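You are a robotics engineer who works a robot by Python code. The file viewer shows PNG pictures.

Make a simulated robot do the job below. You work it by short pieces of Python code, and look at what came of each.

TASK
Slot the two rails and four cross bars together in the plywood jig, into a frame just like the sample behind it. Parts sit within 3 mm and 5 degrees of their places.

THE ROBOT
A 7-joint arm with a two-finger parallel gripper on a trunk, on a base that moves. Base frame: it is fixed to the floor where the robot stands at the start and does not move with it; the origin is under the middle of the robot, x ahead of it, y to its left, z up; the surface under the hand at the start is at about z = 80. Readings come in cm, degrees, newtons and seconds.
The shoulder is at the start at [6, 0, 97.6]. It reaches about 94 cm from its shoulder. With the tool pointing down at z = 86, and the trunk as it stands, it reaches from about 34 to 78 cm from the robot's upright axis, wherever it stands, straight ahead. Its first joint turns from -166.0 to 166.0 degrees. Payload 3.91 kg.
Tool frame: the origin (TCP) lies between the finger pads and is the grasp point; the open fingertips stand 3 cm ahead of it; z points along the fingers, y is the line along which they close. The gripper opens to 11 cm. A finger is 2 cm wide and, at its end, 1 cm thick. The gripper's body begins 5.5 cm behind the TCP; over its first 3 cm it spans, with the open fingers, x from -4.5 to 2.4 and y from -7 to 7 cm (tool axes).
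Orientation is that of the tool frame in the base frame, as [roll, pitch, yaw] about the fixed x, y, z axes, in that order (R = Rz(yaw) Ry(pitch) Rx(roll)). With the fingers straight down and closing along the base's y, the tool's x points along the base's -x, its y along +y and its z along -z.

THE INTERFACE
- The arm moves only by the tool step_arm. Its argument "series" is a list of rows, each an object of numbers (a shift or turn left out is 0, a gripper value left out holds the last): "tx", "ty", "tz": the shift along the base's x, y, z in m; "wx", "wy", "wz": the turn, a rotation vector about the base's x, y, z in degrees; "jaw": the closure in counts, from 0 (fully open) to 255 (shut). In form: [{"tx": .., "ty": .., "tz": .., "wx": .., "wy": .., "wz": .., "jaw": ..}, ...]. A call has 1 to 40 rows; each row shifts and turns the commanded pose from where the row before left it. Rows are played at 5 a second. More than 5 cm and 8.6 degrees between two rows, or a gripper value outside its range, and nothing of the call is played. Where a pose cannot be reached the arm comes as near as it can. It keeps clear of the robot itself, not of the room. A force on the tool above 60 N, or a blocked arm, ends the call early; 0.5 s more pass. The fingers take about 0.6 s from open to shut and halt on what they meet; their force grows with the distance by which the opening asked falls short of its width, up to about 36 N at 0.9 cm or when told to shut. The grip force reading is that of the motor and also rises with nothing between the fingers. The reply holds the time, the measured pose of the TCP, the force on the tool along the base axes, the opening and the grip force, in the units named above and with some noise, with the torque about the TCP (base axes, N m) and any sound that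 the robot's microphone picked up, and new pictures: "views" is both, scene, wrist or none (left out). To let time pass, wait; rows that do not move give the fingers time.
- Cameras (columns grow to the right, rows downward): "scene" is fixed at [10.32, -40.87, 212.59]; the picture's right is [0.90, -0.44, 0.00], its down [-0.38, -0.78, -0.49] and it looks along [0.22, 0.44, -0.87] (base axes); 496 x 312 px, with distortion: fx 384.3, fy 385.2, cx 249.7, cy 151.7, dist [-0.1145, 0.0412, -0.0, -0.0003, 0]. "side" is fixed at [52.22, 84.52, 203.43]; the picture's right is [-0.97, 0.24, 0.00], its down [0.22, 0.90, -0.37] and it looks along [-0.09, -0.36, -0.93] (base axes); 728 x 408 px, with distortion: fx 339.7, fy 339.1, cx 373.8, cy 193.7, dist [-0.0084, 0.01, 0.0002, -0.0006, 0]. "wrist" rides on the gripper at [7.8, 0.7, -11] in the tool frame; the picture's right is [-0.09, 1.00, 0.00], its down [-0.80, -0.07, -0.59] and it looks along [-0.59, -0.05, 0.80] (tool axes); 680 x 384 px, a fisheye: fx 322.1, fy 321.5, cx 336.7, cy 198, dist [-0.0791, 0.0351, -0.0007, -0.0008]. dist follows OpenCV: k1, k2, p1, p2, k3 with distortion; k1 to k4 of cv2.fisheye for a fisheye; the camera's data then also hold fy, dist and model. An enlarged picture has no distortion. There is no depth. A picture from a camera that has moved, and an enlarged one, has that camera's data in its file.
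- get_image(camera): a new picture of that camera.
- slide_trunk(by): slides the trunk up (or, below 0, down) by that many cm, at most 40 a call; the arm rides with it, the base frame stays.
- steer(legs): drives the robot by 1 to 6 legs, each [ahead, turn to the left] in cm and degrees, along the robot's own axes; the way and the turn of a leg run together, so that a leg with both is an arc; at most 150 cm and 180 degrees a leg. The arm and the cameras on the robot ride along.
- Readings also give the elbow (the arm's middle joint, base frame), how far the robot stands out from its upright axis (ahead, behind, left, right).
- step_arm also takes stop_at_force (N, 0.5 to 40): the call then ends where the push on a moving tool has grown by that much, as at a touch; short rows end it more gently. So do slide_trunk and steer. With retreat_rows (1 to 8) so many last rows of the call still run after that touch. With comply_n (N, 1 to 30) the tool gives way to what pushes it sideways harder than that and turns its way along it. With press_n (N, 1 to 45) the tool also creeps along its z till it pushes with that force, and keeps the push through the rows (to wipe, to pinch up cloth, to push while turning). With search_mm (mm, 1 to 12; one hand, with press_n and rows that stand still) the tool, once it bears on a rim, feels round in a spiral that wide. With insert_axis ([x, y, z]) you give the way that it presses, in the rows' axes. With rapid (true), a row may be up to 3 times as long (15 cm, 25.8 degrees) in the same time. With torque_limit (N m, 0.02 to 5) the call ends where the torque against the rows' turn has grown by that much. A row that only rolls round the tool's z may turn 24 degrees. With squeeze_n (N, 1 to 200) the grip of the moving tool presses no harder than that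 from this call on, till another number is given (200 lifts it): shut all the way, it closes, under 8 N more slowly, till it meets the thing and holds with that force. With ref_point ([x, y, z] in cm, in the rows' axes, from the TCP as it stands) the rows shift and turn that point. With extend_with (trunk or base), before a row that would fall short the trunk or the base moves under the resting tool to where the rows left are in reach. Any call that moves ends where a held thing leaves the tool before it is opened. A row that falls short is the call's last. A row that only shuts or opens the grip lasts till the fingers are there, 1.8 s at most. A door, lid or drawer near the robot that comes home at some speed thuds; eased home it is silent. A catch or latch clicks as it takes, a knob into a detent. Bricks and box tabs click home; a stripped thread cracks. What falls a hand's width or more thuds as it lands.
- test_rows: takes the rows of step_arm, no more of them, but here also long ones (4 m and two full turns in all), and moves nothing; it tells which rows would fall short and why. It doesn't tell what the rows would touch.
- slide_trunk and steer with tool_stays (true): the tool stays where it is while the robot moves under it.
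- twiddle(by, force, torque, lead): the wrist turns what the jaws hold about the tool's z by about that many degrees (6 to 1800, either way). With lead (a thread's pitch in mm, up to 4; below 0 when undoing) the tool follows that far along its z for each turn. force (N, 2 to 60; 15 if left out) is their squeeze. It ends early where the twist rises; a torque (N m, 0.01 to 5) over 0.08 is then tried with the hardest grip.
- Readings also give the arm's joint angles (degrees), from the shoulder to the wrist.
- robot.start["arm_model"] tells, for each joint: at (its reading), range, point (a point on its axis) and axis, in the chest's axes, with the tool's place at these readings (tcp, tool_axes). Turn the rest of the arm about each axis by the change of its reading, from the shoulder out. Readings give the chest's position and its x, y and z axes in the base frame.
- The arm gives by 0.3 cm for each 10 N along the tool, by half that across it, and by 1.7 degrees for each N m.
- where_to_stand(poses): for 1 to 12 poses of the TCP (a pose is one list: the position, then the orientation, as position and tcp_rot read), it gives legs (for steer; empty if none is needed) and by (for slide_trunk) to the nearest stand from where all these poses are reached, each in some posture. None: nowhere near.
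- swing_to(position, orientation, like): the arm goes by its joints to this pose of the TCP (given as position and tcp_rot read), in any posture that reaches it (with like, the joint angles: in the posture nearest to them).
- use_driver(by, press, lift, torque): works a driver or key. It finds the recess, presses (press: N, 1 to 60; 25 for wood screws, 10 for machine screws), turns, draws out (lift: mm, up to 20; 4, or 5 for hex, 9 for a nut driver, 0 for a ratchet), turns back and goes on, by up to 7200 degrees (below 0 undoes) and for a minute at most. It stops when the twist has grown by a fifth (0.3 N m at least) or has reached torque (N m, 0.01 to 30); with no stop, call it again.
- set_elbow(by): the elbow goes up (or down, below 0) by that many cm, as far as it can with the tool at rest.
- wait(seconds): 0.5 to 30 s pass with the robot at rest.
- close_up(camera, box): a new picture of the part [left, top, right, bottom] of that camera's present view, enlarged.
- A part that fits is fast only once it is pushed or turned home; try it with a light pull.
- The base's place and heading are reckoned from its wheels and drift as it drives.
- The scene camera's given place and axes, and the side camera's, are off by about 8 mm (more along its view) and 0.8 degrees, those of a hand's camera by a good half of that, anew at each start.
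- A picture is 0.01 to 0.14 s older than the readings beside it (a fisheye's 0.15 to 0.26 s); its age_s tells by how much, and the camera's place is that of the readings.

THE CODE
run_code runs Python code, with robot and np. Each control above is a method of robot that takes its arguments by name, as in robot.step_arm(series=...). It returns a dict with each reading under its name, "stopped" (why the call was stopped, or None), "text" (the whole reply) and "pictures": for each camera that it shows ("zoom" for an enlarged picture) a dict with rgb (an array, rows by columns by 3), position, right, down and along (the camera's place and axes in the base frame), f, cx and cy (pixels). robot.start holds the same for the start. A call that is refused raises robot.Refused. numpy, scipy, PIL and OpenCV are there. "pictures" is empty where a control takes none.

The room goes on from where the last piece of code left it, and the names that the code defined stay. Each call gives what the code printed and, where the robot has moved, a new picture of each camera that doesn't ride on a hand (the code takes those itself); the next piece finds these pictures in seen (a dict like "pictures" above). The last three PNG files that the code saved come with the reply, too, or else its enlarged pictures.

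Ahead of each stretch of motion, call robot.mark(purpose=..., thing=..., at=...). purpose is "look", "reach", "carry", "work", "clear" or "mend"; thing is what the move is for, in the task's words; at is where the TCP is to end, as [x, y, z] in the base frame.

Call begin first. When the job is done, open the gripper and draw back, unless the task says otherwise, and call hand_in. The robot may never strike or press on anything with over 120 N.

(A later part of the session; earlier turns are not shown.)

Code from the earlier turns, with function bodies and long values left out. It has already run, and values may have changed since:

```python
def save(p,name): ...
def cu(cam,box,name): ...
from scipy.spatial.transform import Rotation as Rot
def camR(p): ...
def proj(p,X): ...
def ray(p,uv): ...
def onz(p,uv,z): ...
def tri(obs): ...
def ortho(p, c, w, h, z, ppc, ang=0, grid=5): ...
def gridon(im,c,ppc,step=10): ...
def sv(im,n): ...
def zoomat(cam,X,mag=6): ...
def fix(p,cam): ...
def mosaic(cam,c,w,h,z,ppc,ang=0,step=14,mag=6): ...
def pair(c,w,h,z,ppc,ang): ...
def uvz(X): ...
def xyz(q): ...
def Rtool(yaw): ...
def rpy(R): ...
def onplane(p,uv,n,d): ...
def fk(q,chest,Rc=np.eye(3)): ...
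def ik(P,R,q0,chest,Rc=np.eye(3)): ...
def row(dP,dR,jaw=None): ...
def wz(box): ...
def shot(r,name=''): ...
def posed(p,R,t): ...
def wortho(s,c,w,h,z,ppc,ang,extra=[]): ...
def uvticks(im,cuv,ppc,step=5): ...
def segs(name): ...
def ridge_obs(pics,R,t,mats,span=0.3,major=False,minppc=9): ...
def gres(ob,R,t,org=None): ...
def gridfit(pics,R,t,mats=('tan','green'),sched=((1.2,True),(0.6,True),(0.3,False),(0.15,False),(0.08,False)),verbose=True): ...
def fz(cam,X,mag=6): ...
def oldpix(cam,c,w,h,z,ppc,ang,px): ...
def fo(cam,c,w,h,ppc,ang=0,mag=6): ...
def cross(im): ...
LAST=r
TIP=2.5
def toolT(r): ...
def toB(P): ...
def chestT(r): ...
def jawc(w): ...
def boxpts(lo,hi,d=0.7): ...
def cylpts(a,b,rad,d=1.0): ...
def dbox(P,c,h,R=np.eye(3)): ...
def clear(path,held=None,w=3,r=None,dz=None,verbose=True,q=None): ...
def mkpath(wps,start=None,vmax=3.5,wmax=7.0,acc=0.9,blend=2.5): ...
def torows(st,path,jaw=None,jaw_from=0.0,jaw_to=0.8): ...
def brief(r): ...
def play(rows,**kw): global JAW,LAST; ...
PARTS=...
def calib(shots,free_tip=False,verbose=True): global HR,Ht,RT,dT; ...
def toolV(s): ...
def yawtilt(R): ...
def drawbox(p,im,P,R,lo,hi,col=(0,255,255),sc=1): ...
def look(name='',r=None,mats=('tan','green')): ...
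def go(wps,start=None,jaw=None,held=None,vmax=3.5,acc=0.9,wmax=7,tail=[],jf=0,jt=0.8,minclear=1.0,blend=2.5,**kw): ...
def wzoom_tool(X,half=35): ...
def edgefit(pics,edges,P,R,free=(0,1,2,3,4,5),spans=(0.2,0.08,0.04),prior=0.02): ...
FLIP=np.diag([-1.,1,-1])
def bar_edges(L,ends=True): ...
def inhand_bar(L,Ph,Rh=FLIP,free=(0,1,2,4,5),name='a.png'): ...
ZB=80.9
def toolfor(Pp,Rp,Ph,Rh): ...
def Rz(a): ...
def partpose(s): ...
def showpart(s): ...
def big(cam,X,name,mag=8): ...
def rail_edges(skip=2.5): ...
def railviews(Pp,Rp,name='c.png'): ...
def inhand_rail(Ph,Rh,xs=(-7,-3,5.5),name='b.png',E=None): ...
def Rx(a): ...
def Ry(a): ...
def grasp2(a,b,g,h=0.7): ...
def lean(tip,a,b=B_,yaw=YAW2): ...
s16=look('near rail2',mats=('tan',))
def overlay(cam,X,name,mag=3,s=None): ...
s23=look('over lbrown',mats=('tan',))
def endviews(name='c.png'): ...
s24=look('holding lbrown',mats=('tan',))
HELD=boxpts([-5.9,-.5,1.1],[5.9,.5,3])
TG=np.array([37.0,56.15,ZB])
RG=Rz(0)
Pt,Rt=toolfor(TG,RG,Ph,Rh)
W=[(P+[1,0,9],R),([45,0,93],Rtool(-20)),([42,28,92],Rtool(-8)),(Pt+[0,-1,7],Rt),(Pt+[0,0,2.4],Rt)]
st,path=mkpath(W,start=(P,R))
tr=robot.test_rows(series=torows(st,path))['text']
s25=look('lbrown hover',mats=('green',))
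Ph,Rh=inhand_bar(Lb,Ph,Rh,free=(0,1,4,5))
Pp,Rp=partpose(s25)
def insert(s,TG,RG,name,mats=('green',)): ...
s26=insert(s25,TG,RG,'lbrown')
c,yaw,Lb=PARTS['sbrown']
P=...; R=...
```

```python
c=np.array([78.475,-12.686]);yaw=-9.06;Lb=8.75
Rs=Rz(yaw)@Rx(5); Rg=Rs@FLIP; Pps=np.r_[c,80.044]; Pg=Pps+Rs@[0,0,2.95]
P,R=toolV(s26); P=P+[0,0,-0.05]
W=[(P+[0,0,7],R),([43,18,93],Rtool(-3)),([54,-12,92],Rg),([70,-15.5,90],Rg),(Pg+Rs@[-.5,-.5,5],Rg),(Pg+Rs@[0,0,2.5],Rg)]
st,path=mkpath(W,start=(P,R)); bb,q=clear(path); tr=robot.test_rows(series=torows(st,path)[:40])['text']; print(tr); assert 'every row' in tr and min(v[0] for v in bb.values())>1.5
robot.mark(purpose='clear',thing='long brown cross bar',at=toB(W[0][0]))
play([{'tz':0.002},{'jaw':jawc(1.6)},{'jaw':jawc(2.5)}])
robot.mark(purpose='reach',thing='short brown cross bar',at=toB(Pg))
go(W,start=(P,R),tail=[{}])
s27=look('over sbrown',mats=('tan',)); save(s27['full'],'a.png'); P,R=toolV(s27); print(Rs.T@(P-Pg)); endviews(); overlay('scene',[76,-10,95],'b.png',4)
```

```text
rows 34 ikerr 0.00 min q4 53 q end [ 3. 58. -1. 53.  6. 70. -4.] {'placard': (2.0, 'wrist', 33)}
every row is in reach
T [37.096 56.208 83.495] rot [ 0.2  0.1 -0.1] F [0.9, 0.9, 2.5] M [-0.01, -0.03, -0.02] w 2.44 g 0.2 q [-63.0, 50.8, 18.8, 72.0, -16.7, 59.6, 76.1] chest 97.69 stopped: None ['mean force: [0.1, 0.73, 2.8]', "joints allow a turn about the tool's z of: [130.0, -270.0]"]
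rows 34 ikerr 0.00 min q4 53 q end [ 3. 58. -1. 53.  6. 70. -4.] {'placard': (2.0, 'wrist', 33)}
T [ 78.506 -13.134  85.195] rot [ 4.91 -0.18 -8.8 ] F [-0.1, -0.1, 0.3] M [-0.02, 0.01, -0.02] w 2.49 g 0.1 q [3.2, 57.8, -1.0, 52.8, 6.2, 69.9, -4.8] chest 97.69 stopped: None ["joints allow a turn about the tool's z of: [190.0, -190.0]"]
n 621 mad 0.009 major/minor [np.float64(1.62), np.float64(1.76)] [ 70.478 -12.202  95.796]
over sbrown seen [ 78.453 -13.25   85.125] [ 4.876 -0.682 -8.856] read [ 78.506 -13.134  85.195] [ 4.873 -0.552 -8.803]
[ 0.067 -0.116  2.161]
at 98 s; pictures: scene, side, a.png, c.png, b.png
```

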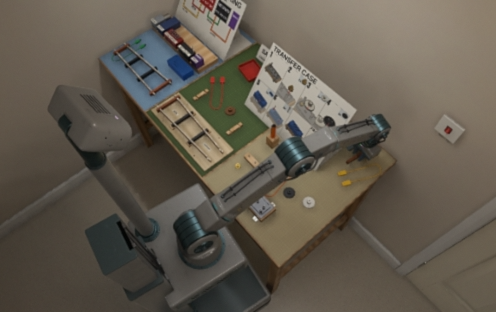

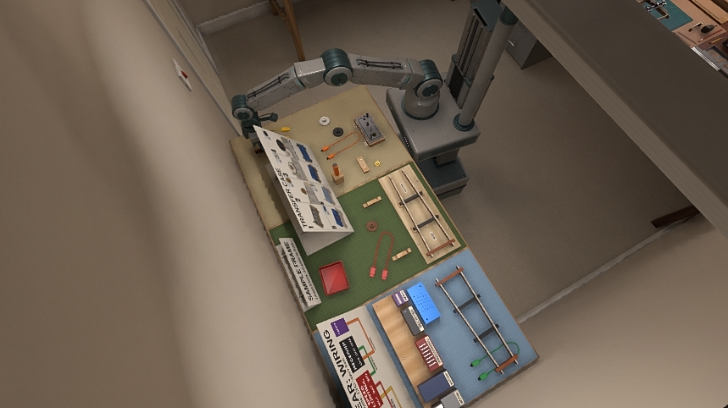

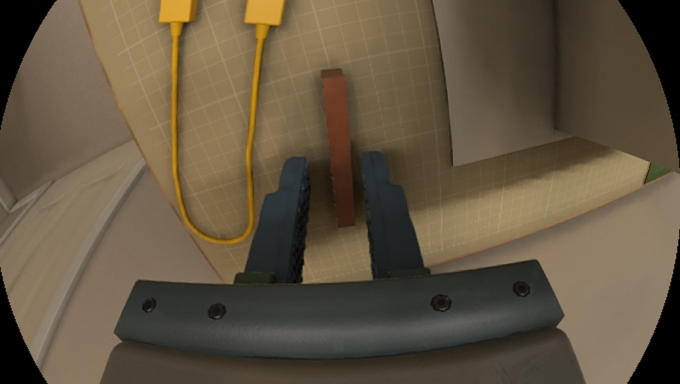

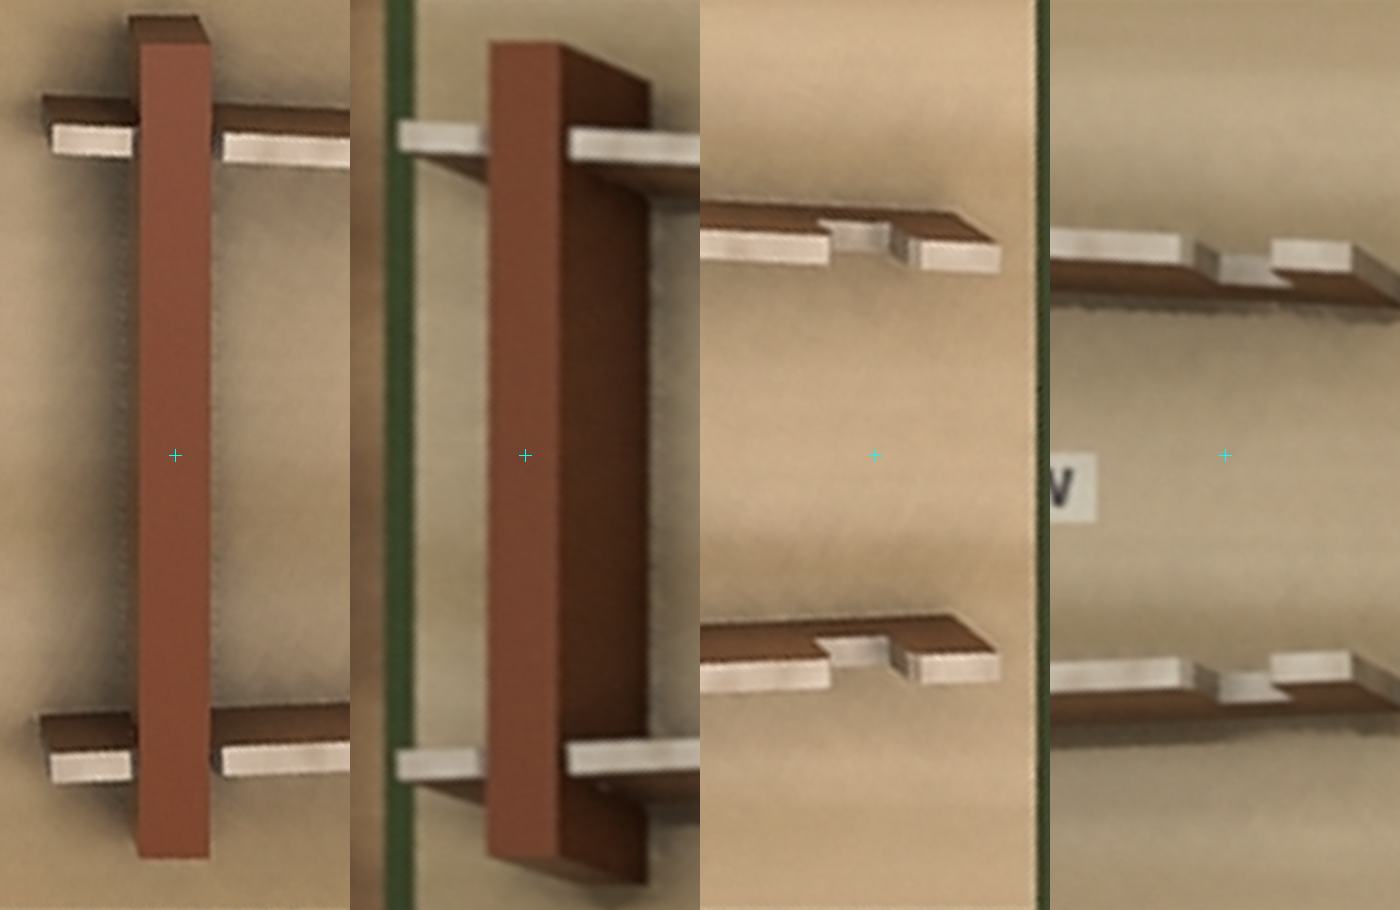

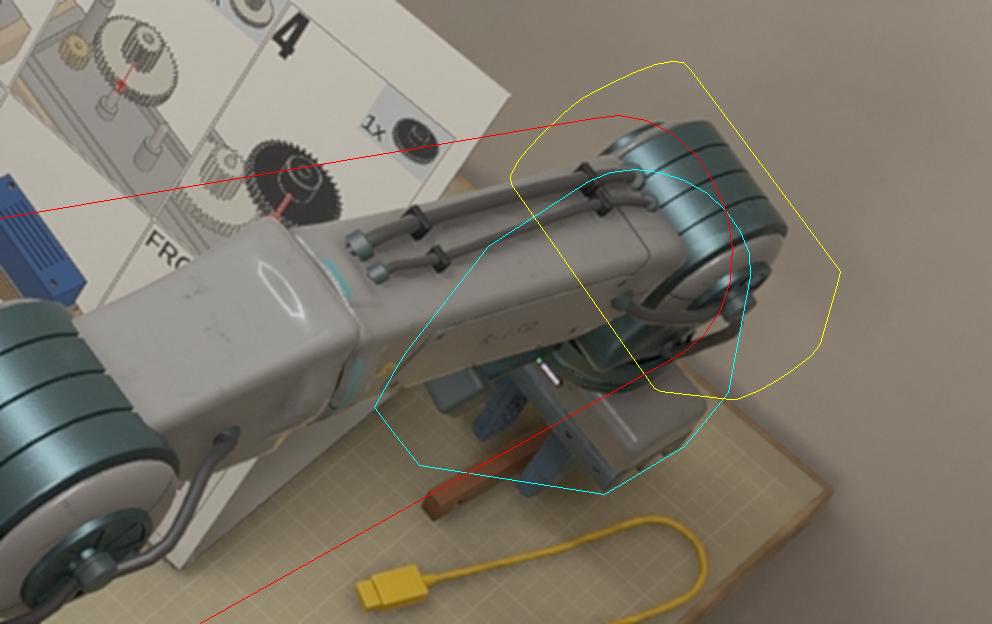

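```python
go([(Pg,Rg)],start=toolV(s27),vmax=1.5,acc=0.5,tail=[{'jaw':jawc(1.9)},{'jaw':jawc(1.3)},{'jaw':255},{}])
assert 0.7<LAST['gripper_width']<1.1
s28=look('holding sbrown',mats=('tan',))
P,R=toolV(s28); Ph=R.T@(Pps-P); print(Ph); Ph[1]=0
Ph,Rh=inhand_bar(Lb,Ph,free=(0,1,4,5))
HELD=boxpts([-4.5,-.5,1.1],[4.5,.5,3])
TG=np.array([36.92,24.15,ZB]);RG=Rz(0)
Pt,Rt=toolfor(TG,RG,Ph,Rh)
W=[(P+Rs@[-.5,-.7,6],R),([70,-15.5,91],R),([54,-11,92.5],Rtool(-6)),([42,12,92],Rtool(-2)),(Pt+[0,-.5,7],Rt),(Pt+[0,0,2.4],Rt)]
st,path=mkpath(W,start=(P,R)); tr=robot.test_rows(series=torows(st,path))['text']; print(tr); assert 'every row' in tr
robot.mark(purpose='carry',thing='short brown cross bar',at=toB(Pt))
go(W,start=(P,R),held=HELD,tail=[{}])
s29=look('sbrown hover')
Ph,Rh=inhand_bar(Lb,Ph,Rh,free=(0,1,4,5)); showpart(s29); save(s29['full'],'b.png')
Pp,Rp=partpose(s29); sv(np.hstack([cross(fo(cam,Pp+Rp@[s*Lb/2,0,1.8],5,5,70)) for s in (1,-1) for cam in ['side','scene']]),'c.png')
```

```text
rows 5 ikerr 0.00 min q4 53 q end [ 3. 59. -1. 54.  6. 67. -5.] {'placard': (2.0, 'wrist', 2)}
T [ 78.453 -12.894  83.115] rot [ 4.91 -0.18 -8.8 ] F [-0.7, 0.2, 0.7] M [-0.02, 0.0, -0.01] w 0.89 g 35.9 q [2.9, 58.8, -0.9, 54.2, 6.2, 67.4, -4.7] chest 97.69 stopped: None ['mean force: [-0.26, -0.06, 0.42]', "joints allow a turn about the tool's z of: [190.0, -190.0]"]
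n 504 mad 0.009 major/minor [np.float64(1.4), np.float64(1.76)] [ 70.422 -11.783  93.668]
holding sbrown seen [ 78.395 -12.827  82.995] [ 4.892 -0.669 -8.846] read [ 78.453 -12.894  83.115] [ 4.873 -0.552 -8.803]
[-0.062 -0.103  2.953]
edgefit n 56 mad 0.005 p90 0.009
in hand [-0.065  0.005  2.953] [ 0.    -0.082 -0.066]
every row is in reach
rows 26 ikerr 0.00 min q4 54 q end [-36.  15.  19. 130.  -8.  36.  53.] {'placard': (1.9, 'wrist', 0), 'case': (3.6, 'held', 16)}
T [36.83  24.024 86.305] rot [ 0.2  -0.2  -0.29] F [0.6, -0.2, -0.2] M [-0.02, 0.0, 0.0] w 0.89 g 36.0 q [-35.0, 14.5, 19.7, 131.2, -8.4, 35.1, 53.5] chest 97.69 stopped: None ["joints allow a turn about the tool's z of: [130.0, -280.0]"]
n 819 mad 0.008 major/minor [np.float64(1.6), np.float64(1.6)] [28.551 24.773 96.941]
sbrown hover seen [36.648 24.045 86.336] [ 0.19  -0.241 -0.277] read [36.83  24.024 86.305] [ 0.199 -0.201 -0.294]
edgefit n 56 mad 0.002 p90 0.004
in hand [-0.071 -0.001  2.953] [-0.    -0.116 -0.053]
part [36.731 24.053 83.383] [ 0.191 -0.356 -0.331]
at 106 s; pictures: scene, side, a.png, b.png, c.png
```

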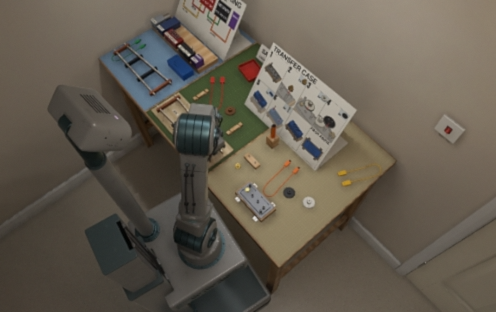

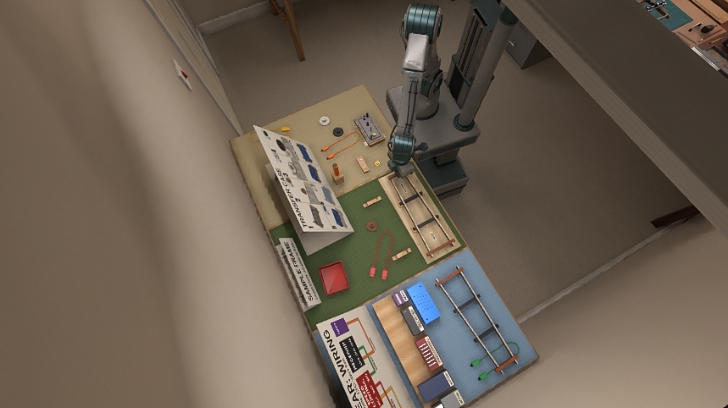

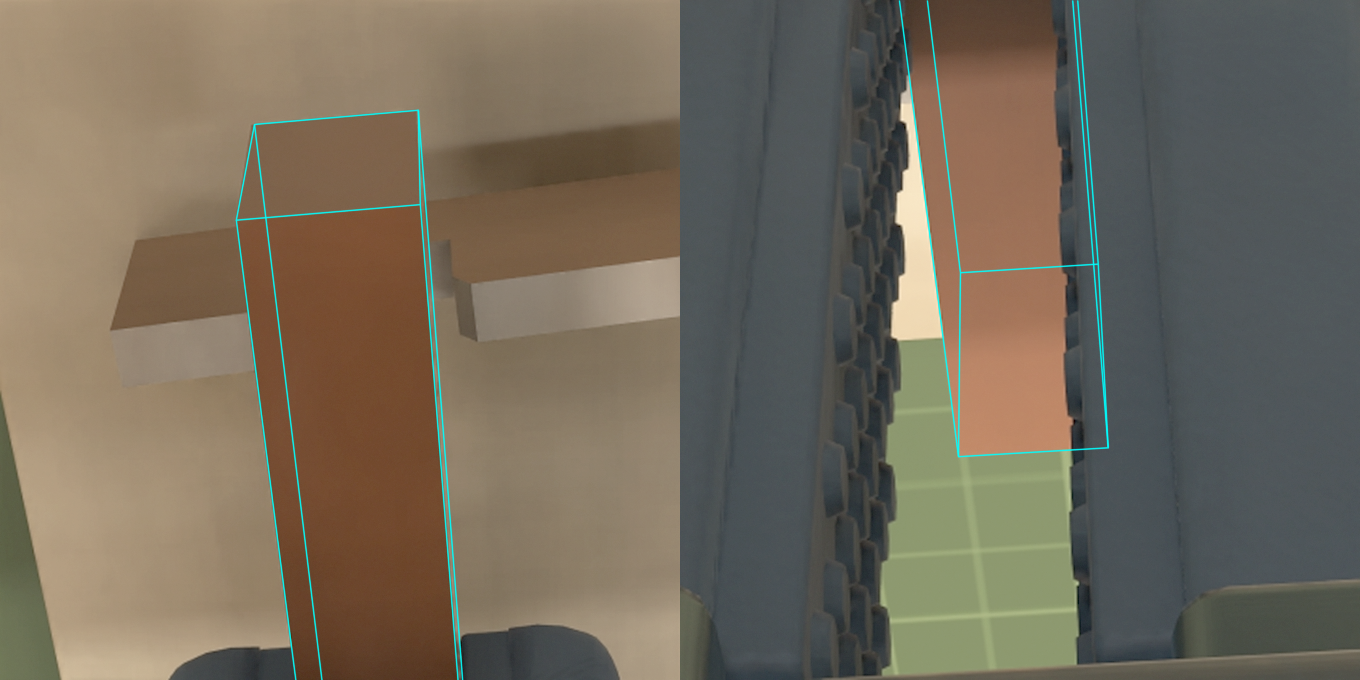

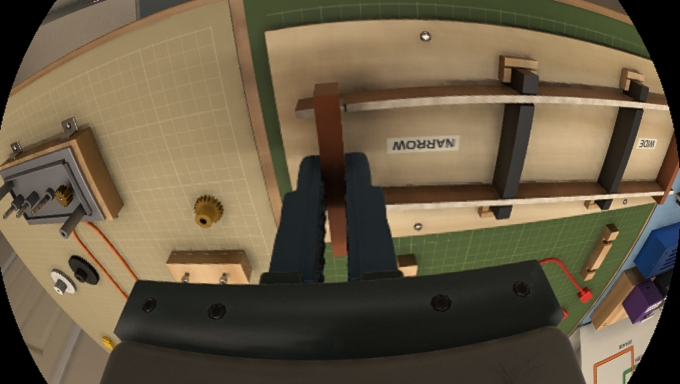

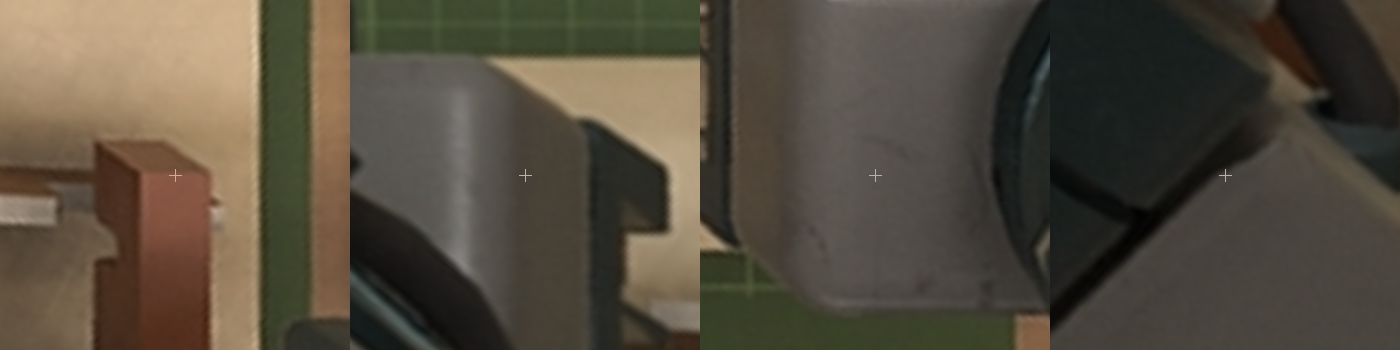

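```python
s30=insert(s29,TG,RG,'sbrown',mats=('tan','green'))
save(wzoom_tool(Ph+Rh@[-Lb/2+1,0,1.5],45),'a.png'); big('side',[39,26,82],'b.png'); endviews()
```

```text
rows 6 ikerr 0.00 min q4 131 q end [-36.  17.  19. 131. -10.  33.  55.] {}
T [36.789 24.189 85.205] rot [-0.    0.1   0.21] F [0.8, -0.2, -0.2] M [0.01, 0.01, 0.0] w 0.89 g 36.4 q [-35.6, 16.5, 19.2, 130.9, -9.7, 34.0, 54.2] chest 97.69 stopped: None ["joints allow a turn about the tool's z of: [180.0, -280.0]"]
n 672 mad 0.009 major/minor [np.float64(1.59), np.float64(1.62)] [28.865 24.9   95.83 ]
sbrown mouth seen [36.917 24.166 85.191] [-0.175  0.033  0.162] read [36.789 24.189 85.205] [-0.     0.1    0.205]
part [36.986 24.156 82.238] [-0.175 -0.083  0.11 ]
rows 11 ikerr 0.00 min q4 131 q end [-37.  19.  18. 132. -12.  31.  56.] {}
T [36.92  24.177 84.045] rot [-0.    0.1   0.21] F [-0.5, 0.4, 1.6] M [0.05, -0.04, 0.03] w 0.89 g 36.0 q [-36.4, 18.2, 18.5, 131.4, -10.8, 31.9, 55.3] chest 97.68 stopped: stopped in row 10: the force on the tool changed by as much as was asked; the commanded pose now lies on the row's line, as far along as the tool got ["joints allow a turn about the tool's z of: [180.0, -280.0]", "stopped in row 10: the force on the tool changed by as much as was asked; the commanded pose now lies on the row's line, as far along as the tool got"]
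n 500 mad 0.008 major/minor [np.float64(1.61), np.float64(1.71)] [28.846 24.932 94.524]
sbrown in seen [36.894 24.203 83.881] [-0.187  0.057  0.217] read [36.92  24.177 84.045] [-0.     0.1    0.205]
part [36.961 24.193 80.928] [-0.186 -0.059  0.165]
at 110 s; pictures: scene, side, a.png, b.png, c.png
```

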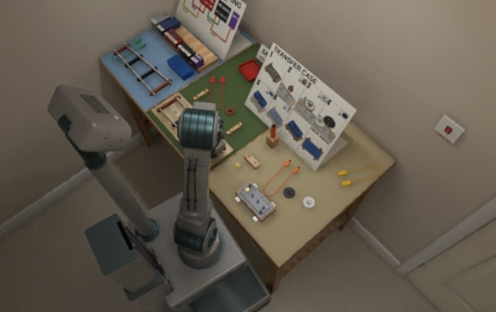

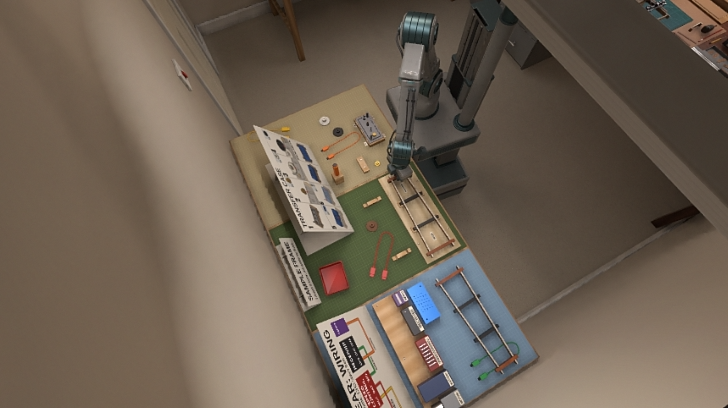

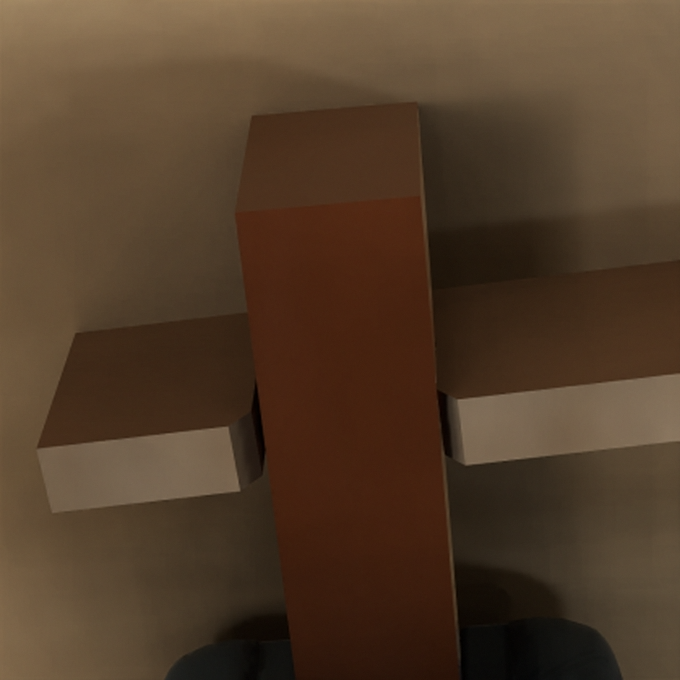

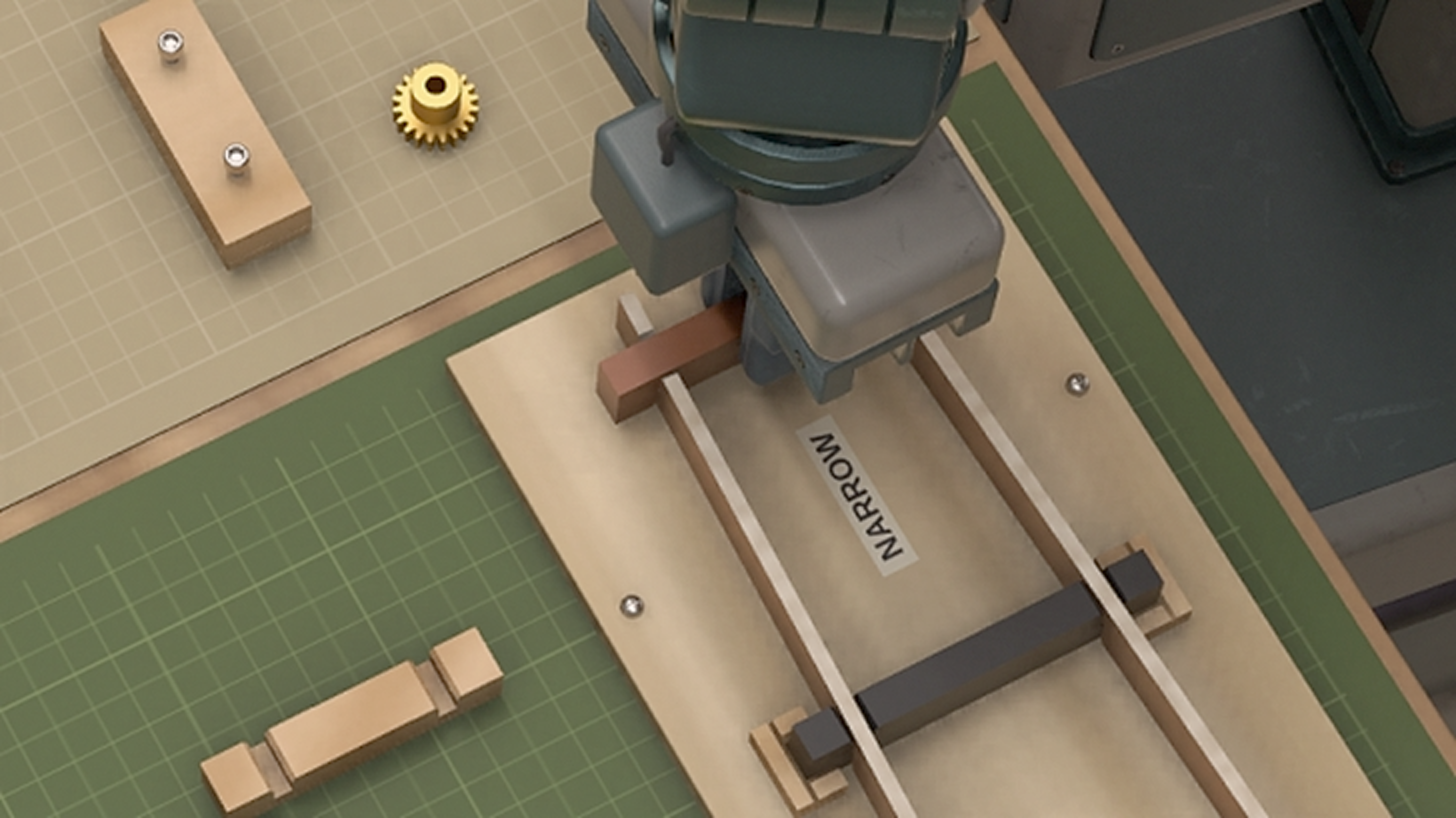

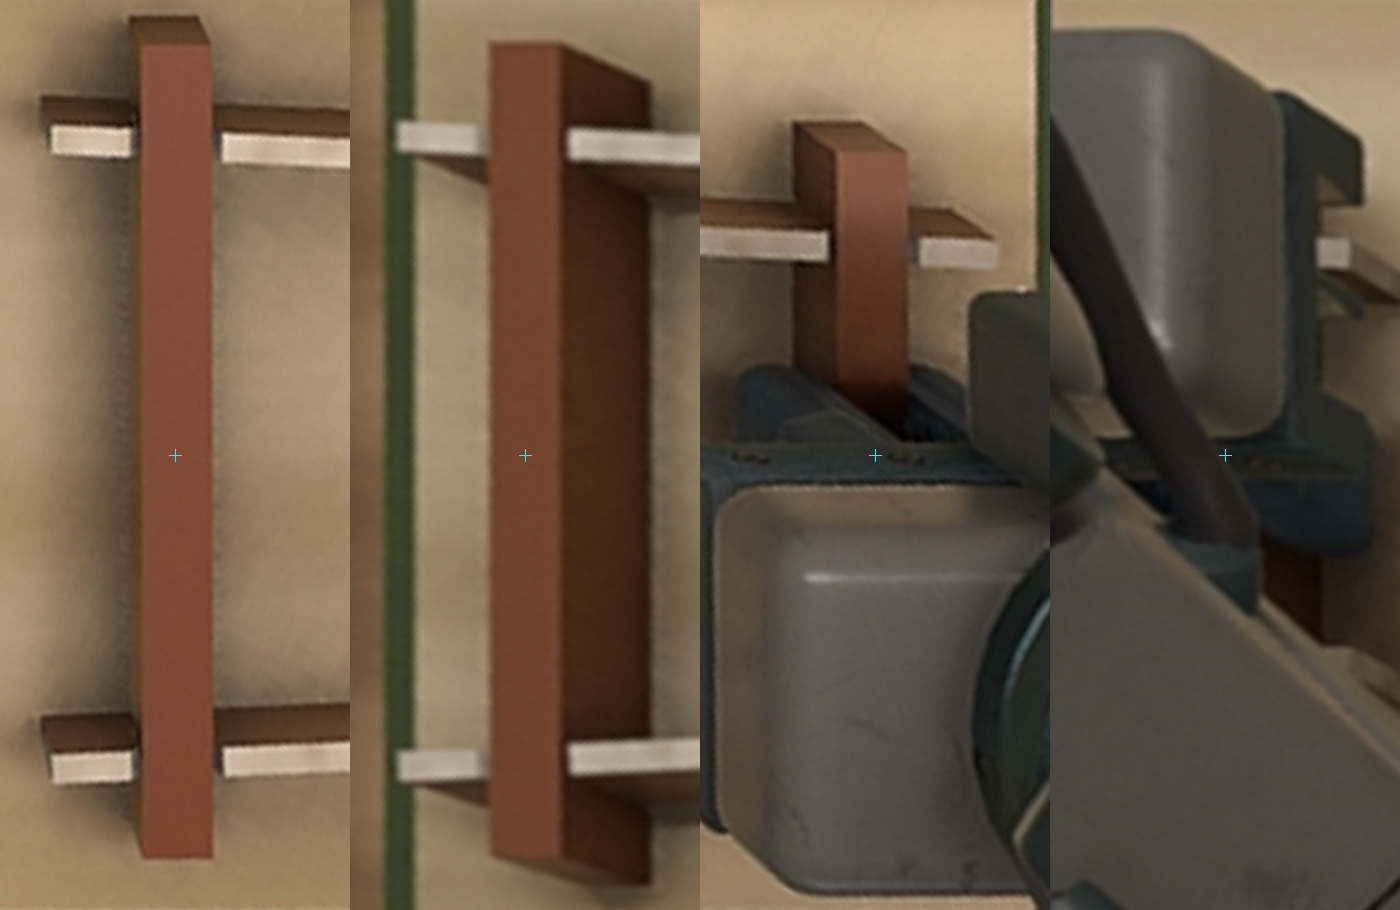

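```python
P,R=toolV(s30)
robot.mark(purpose='clear',thing='short brown cross bar',at=toB([44,2,102]))
play([{'jaw':jawc(1.6)},{'jaw':jawc(3)}])
go([(P+[0,0,9],R),([44,2,102],R)],start=(P,R),jaw=0,jf=0.3,jt=0.9)
def tmosaic(cam,c,w,h,ppc):
    acc=0;ws=0
    for dv in (-14,-7,0,7,14):
        for du in (-3,3):
            p=fz(cam,[c[0]+du,c[1]+dv,c[2]]); im=ortho(p,c,w,h,c[2],ppc).astype(float); q=dict(p);H,W=p['rgb'].shape[:2]
            m=np.minimum.outer(np.minimum(np.arange(H),np.arange(H)[::-1]),np.minimum(np.arange(W),np.arange(W)[::-1])); q['rgb']=np.clip((m-3)*4,0,255)
            wt=ortho(q,c,w,h,c[2],ppc).astype(float)[...,None]; acc=acc+im*wt;ws=ws+wt
    return (acc/np.maximum(ws,1e-6)).astype(np.uint8)
sv(np.vstack([tmosaic(cam,[37.04,40.1,82.7],42,16,32) for cam in ('side','scene')]),'a.png')
def topedges(L,t,xs):
    E=[([s*L/2,-t*.35,1.8],[s*L/2,t*.35,1.8]) for s in (-1,1)]
    return E+[([s*a,y,1.8],[s*b,y,1.8]) for a,b in xs for s in (-1,1) for y in (-t/2,t/2)]
for n,Pn,ya,L,t in [('long brown',[37.04,56.1],0,11.63,1),('long black',[37.04,45.6],0,10.68,1),('short black',[37.04,34.6],0,9.73,1),('short brown',[37.04,24.1],0,8.75,1),('near rail',[33.33,40.1],92.51,35.62,.4),('far rail',[40.75,40.1],87.49,35.62,.4)]:
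    Pn=np.r_[Pn,ZB];Rn=Rz(ya); pics=[fz(cam,Pn+Rn@[s*(L/2-2),0,1.8],7) for cam in ('side','scene') for s in (-1,1)]
    E=topedges(L,t,[(0.3,L/2-2),(L/2-.9,L/2-.15)] if t==1 else [(12,15),(16.8,17.6)])
    Pf,Rf=edgefit(pics,E,Pn,Rn,free=(0,1,2,4,5),spans=(.15,.08,.05)); print(n,'off mm',((Pf-Pn)*10).round(1),'deg',np.degrees(Rot.from_matrix(Rn.T@Rf).as_rotvec()).round(2))
cu('side',[220,70,550,408],'b.png')
```

```text
T [36.918 24.208 84.015] rot [-0.1   0.1   0.21] F [0.0, -0.2, 0.3] M [-0.01, -0.02, 0.01] w 2.99 g 0.1 q [-36.5, 18.3, 18.4, 131.4, -10.9, 31.9, 55.4] chest 97.69 stopped: None ['mean force: [0.24, 0.15, 0.37]', "joints allow a turn about the tool's z of: [180.0, -280.0]"]
rows 14 ikerr 0.00 min q4 123 q end [-14.  -5.  -0. 123.  -0.  62.   6.] {}
T [ 44.018   1.856 102.025] rot [0.1  0.1  0.01] F [0.1, -0.3, -0.2] M [-0.01, 0.04, 0.02] w 10.98 g 0.0 q [-12.4, -5.5, 1.3, 123.1, 0.2, 62.5, 5.7] chest 97.69 stopped: None ["joints allow a turn about the tool's z of: [170.0, -180.0]"]
edgefit n 274 mad 0.013 p90 0.017
long brown off mm [0.1 0.4 0. ] deg [ 0.   -0.06  0.06]
edgefit n 280 mad 0.002 p90 0.023
long black off mm [-0.8  0.4 -0.2] deg [ 0.   -0.05  0.01]
edgefit n 269 mad 0.013 p90 0.075
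short black off mm [-0.6  0.5  0.2] deg [ 0.   -0.16  0.03]
edgefit n 188 mad 0.013 p90 0.097
short brown off mm [-1.7 -0.3 -2.7] deg [-0.    0.72 -0.01]
edgefit n 105 mad 0.013 p90 0.031
near rail off mm [-0.5  0.3  0. ] deg [ 0.   -0.25 -0.11]
edgefit n 114 mad 0.013 p90 0.032
far rail off mm [-0.5  0.6  0.3] deg [-0.   -0.02 -0.13]
1.20 times; it has an f, cx and cy of its own 409.3
at 114 s; pictures: scene, side, a.png, b.png
```

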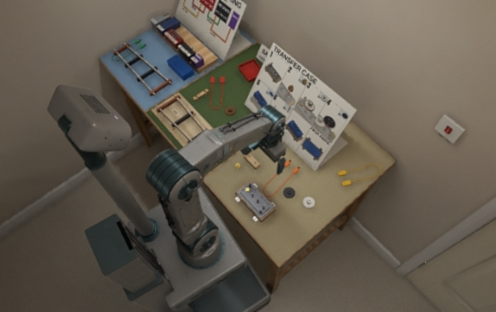

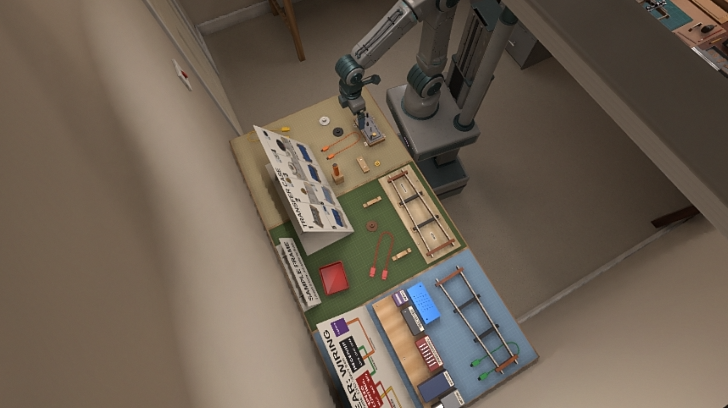

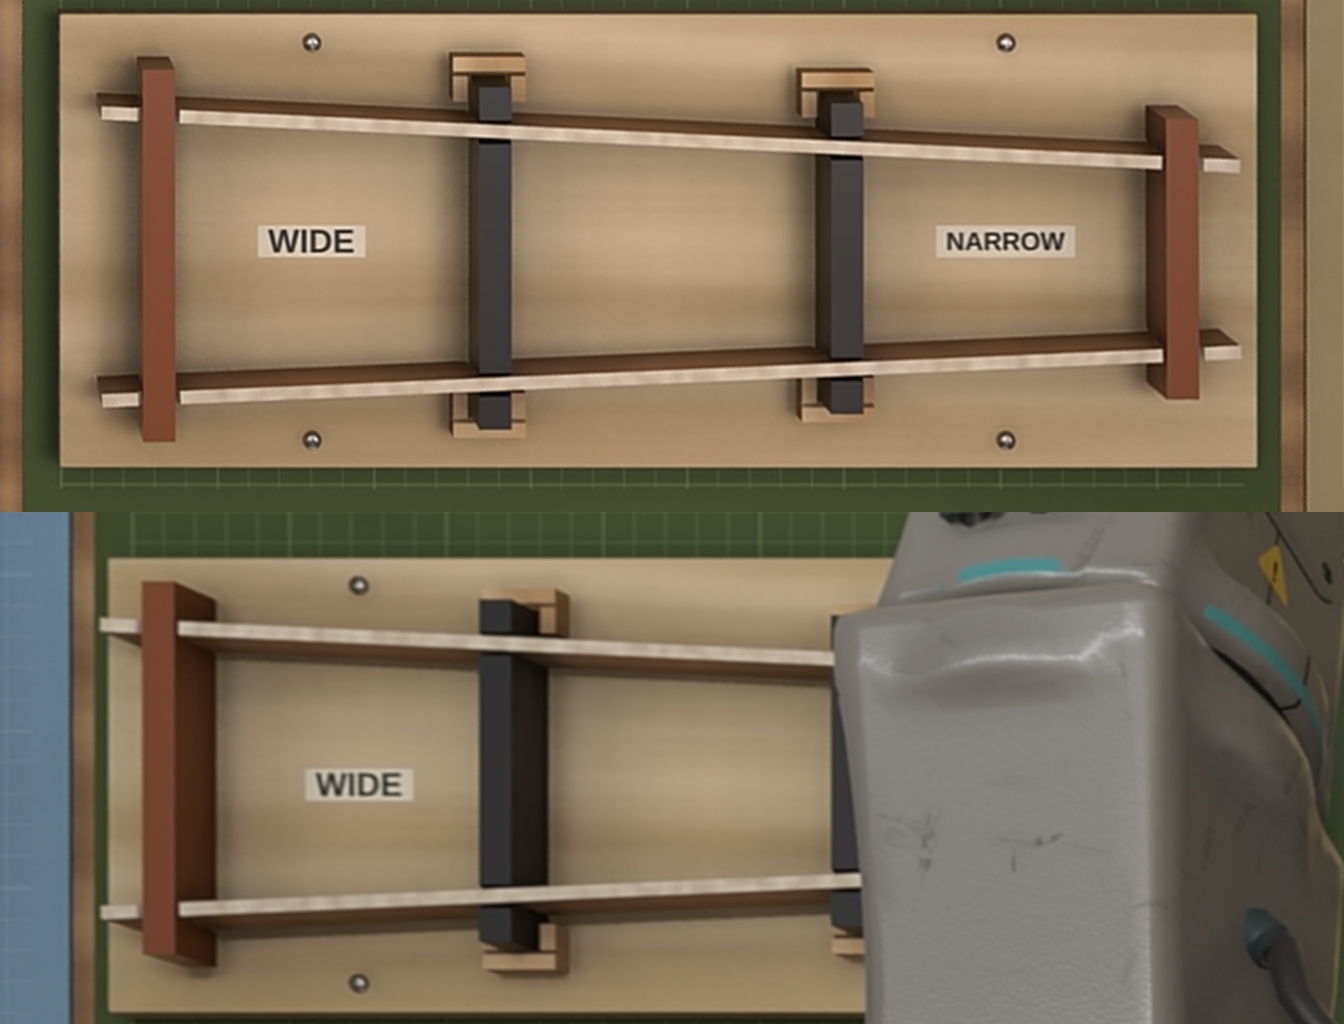

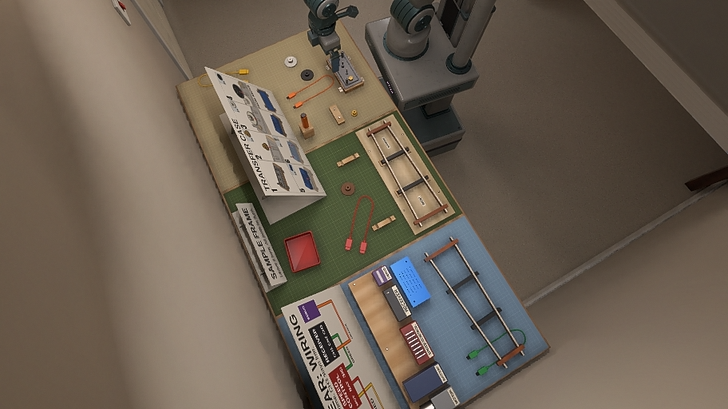

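```python
s31=look('final')
for n,Pn,L in [('short brown',[37.04,24.1],8.75),('short black',[37.04,34.6],9.73)]:
    Pn=np.r_[Pn,ZB]
    u,v=proj(posed(s31['full'],s31['R'],s31['t']),Pn+[0,0,1.8])[0]; print(u,v)
    pw=posed(wz([max(0,u-45),max(0,v-55),min(680,u+45),max(v+55,60)]),s31['R'],s31['t'])
    pics=[fz('side',Pn+[0,0,1.8],7),pw]
    Pf,Rf=edgefit(pics,topedges(L,1,[(0.3,L/2-2),(L/2-.9,L/2-.15)]),Pn,np.eye(3),free=(0,1,2,4,5),spans=(.15,.08,.05)); print(n,((Pf-Pn)*10).round(1),np.degrees(Rot.from_matrix(Rf).as_rotvec()).round(2))
    im=pw['rgb'].copy(); drawbox(pw,im,Pf,Rf,[-L/2,-.5,0],[L/2,.5,1.8]); sv(im,'a.png' if 'brown' in n else 'b.png')
```

```text
n 3441 mad 0.008 major/minor [np.float64(1.7), np.float64(1.72)] [ 35.879   2.706 112.643]
final seen [ 43.928   2.004 102.   ] [0.079 0.041 0.056] read [ 44.018   1.856 102.025] [0.1   0.1   0.005]
540.51176955021 24.050275427392876
edgefit n 138 mad 0.007 p90 0.016
short brown [-0.8  0.7  0.1] [0.   0.07 0.23]
603.0176391365114 39.43405014776238
edgefit n 140 mad 0.000 p90 0.017
short black [-0.7  0.3 -0.1] [-0.    0.06  0.01]
at 114 s; pictures: a.png, b.png
```

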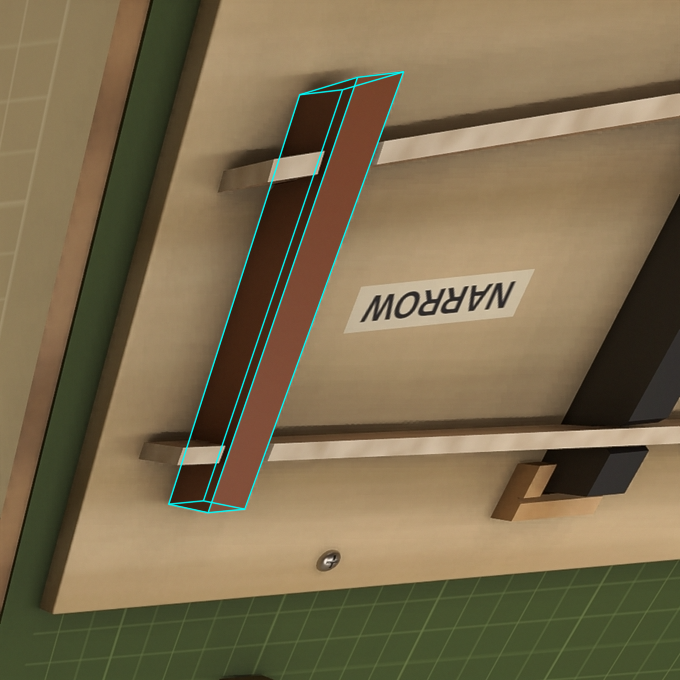

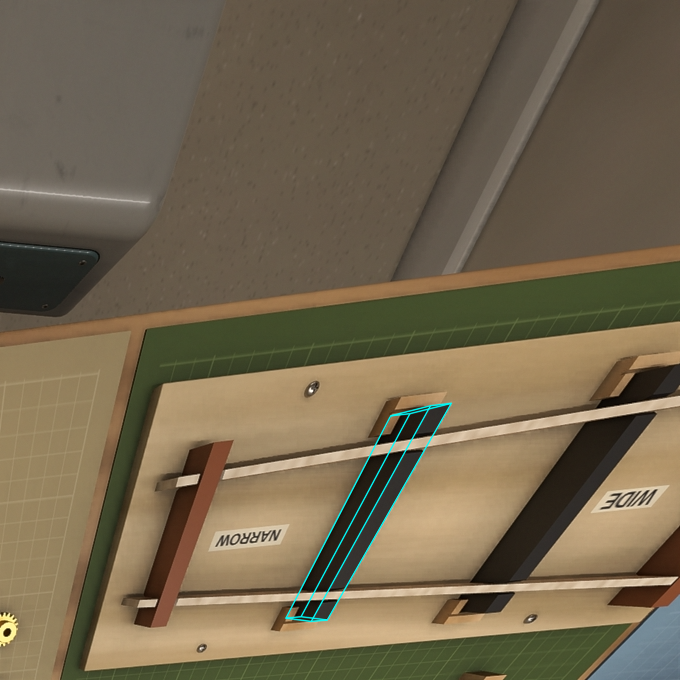

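Request:
hand_in()

```text
Handed in.
```

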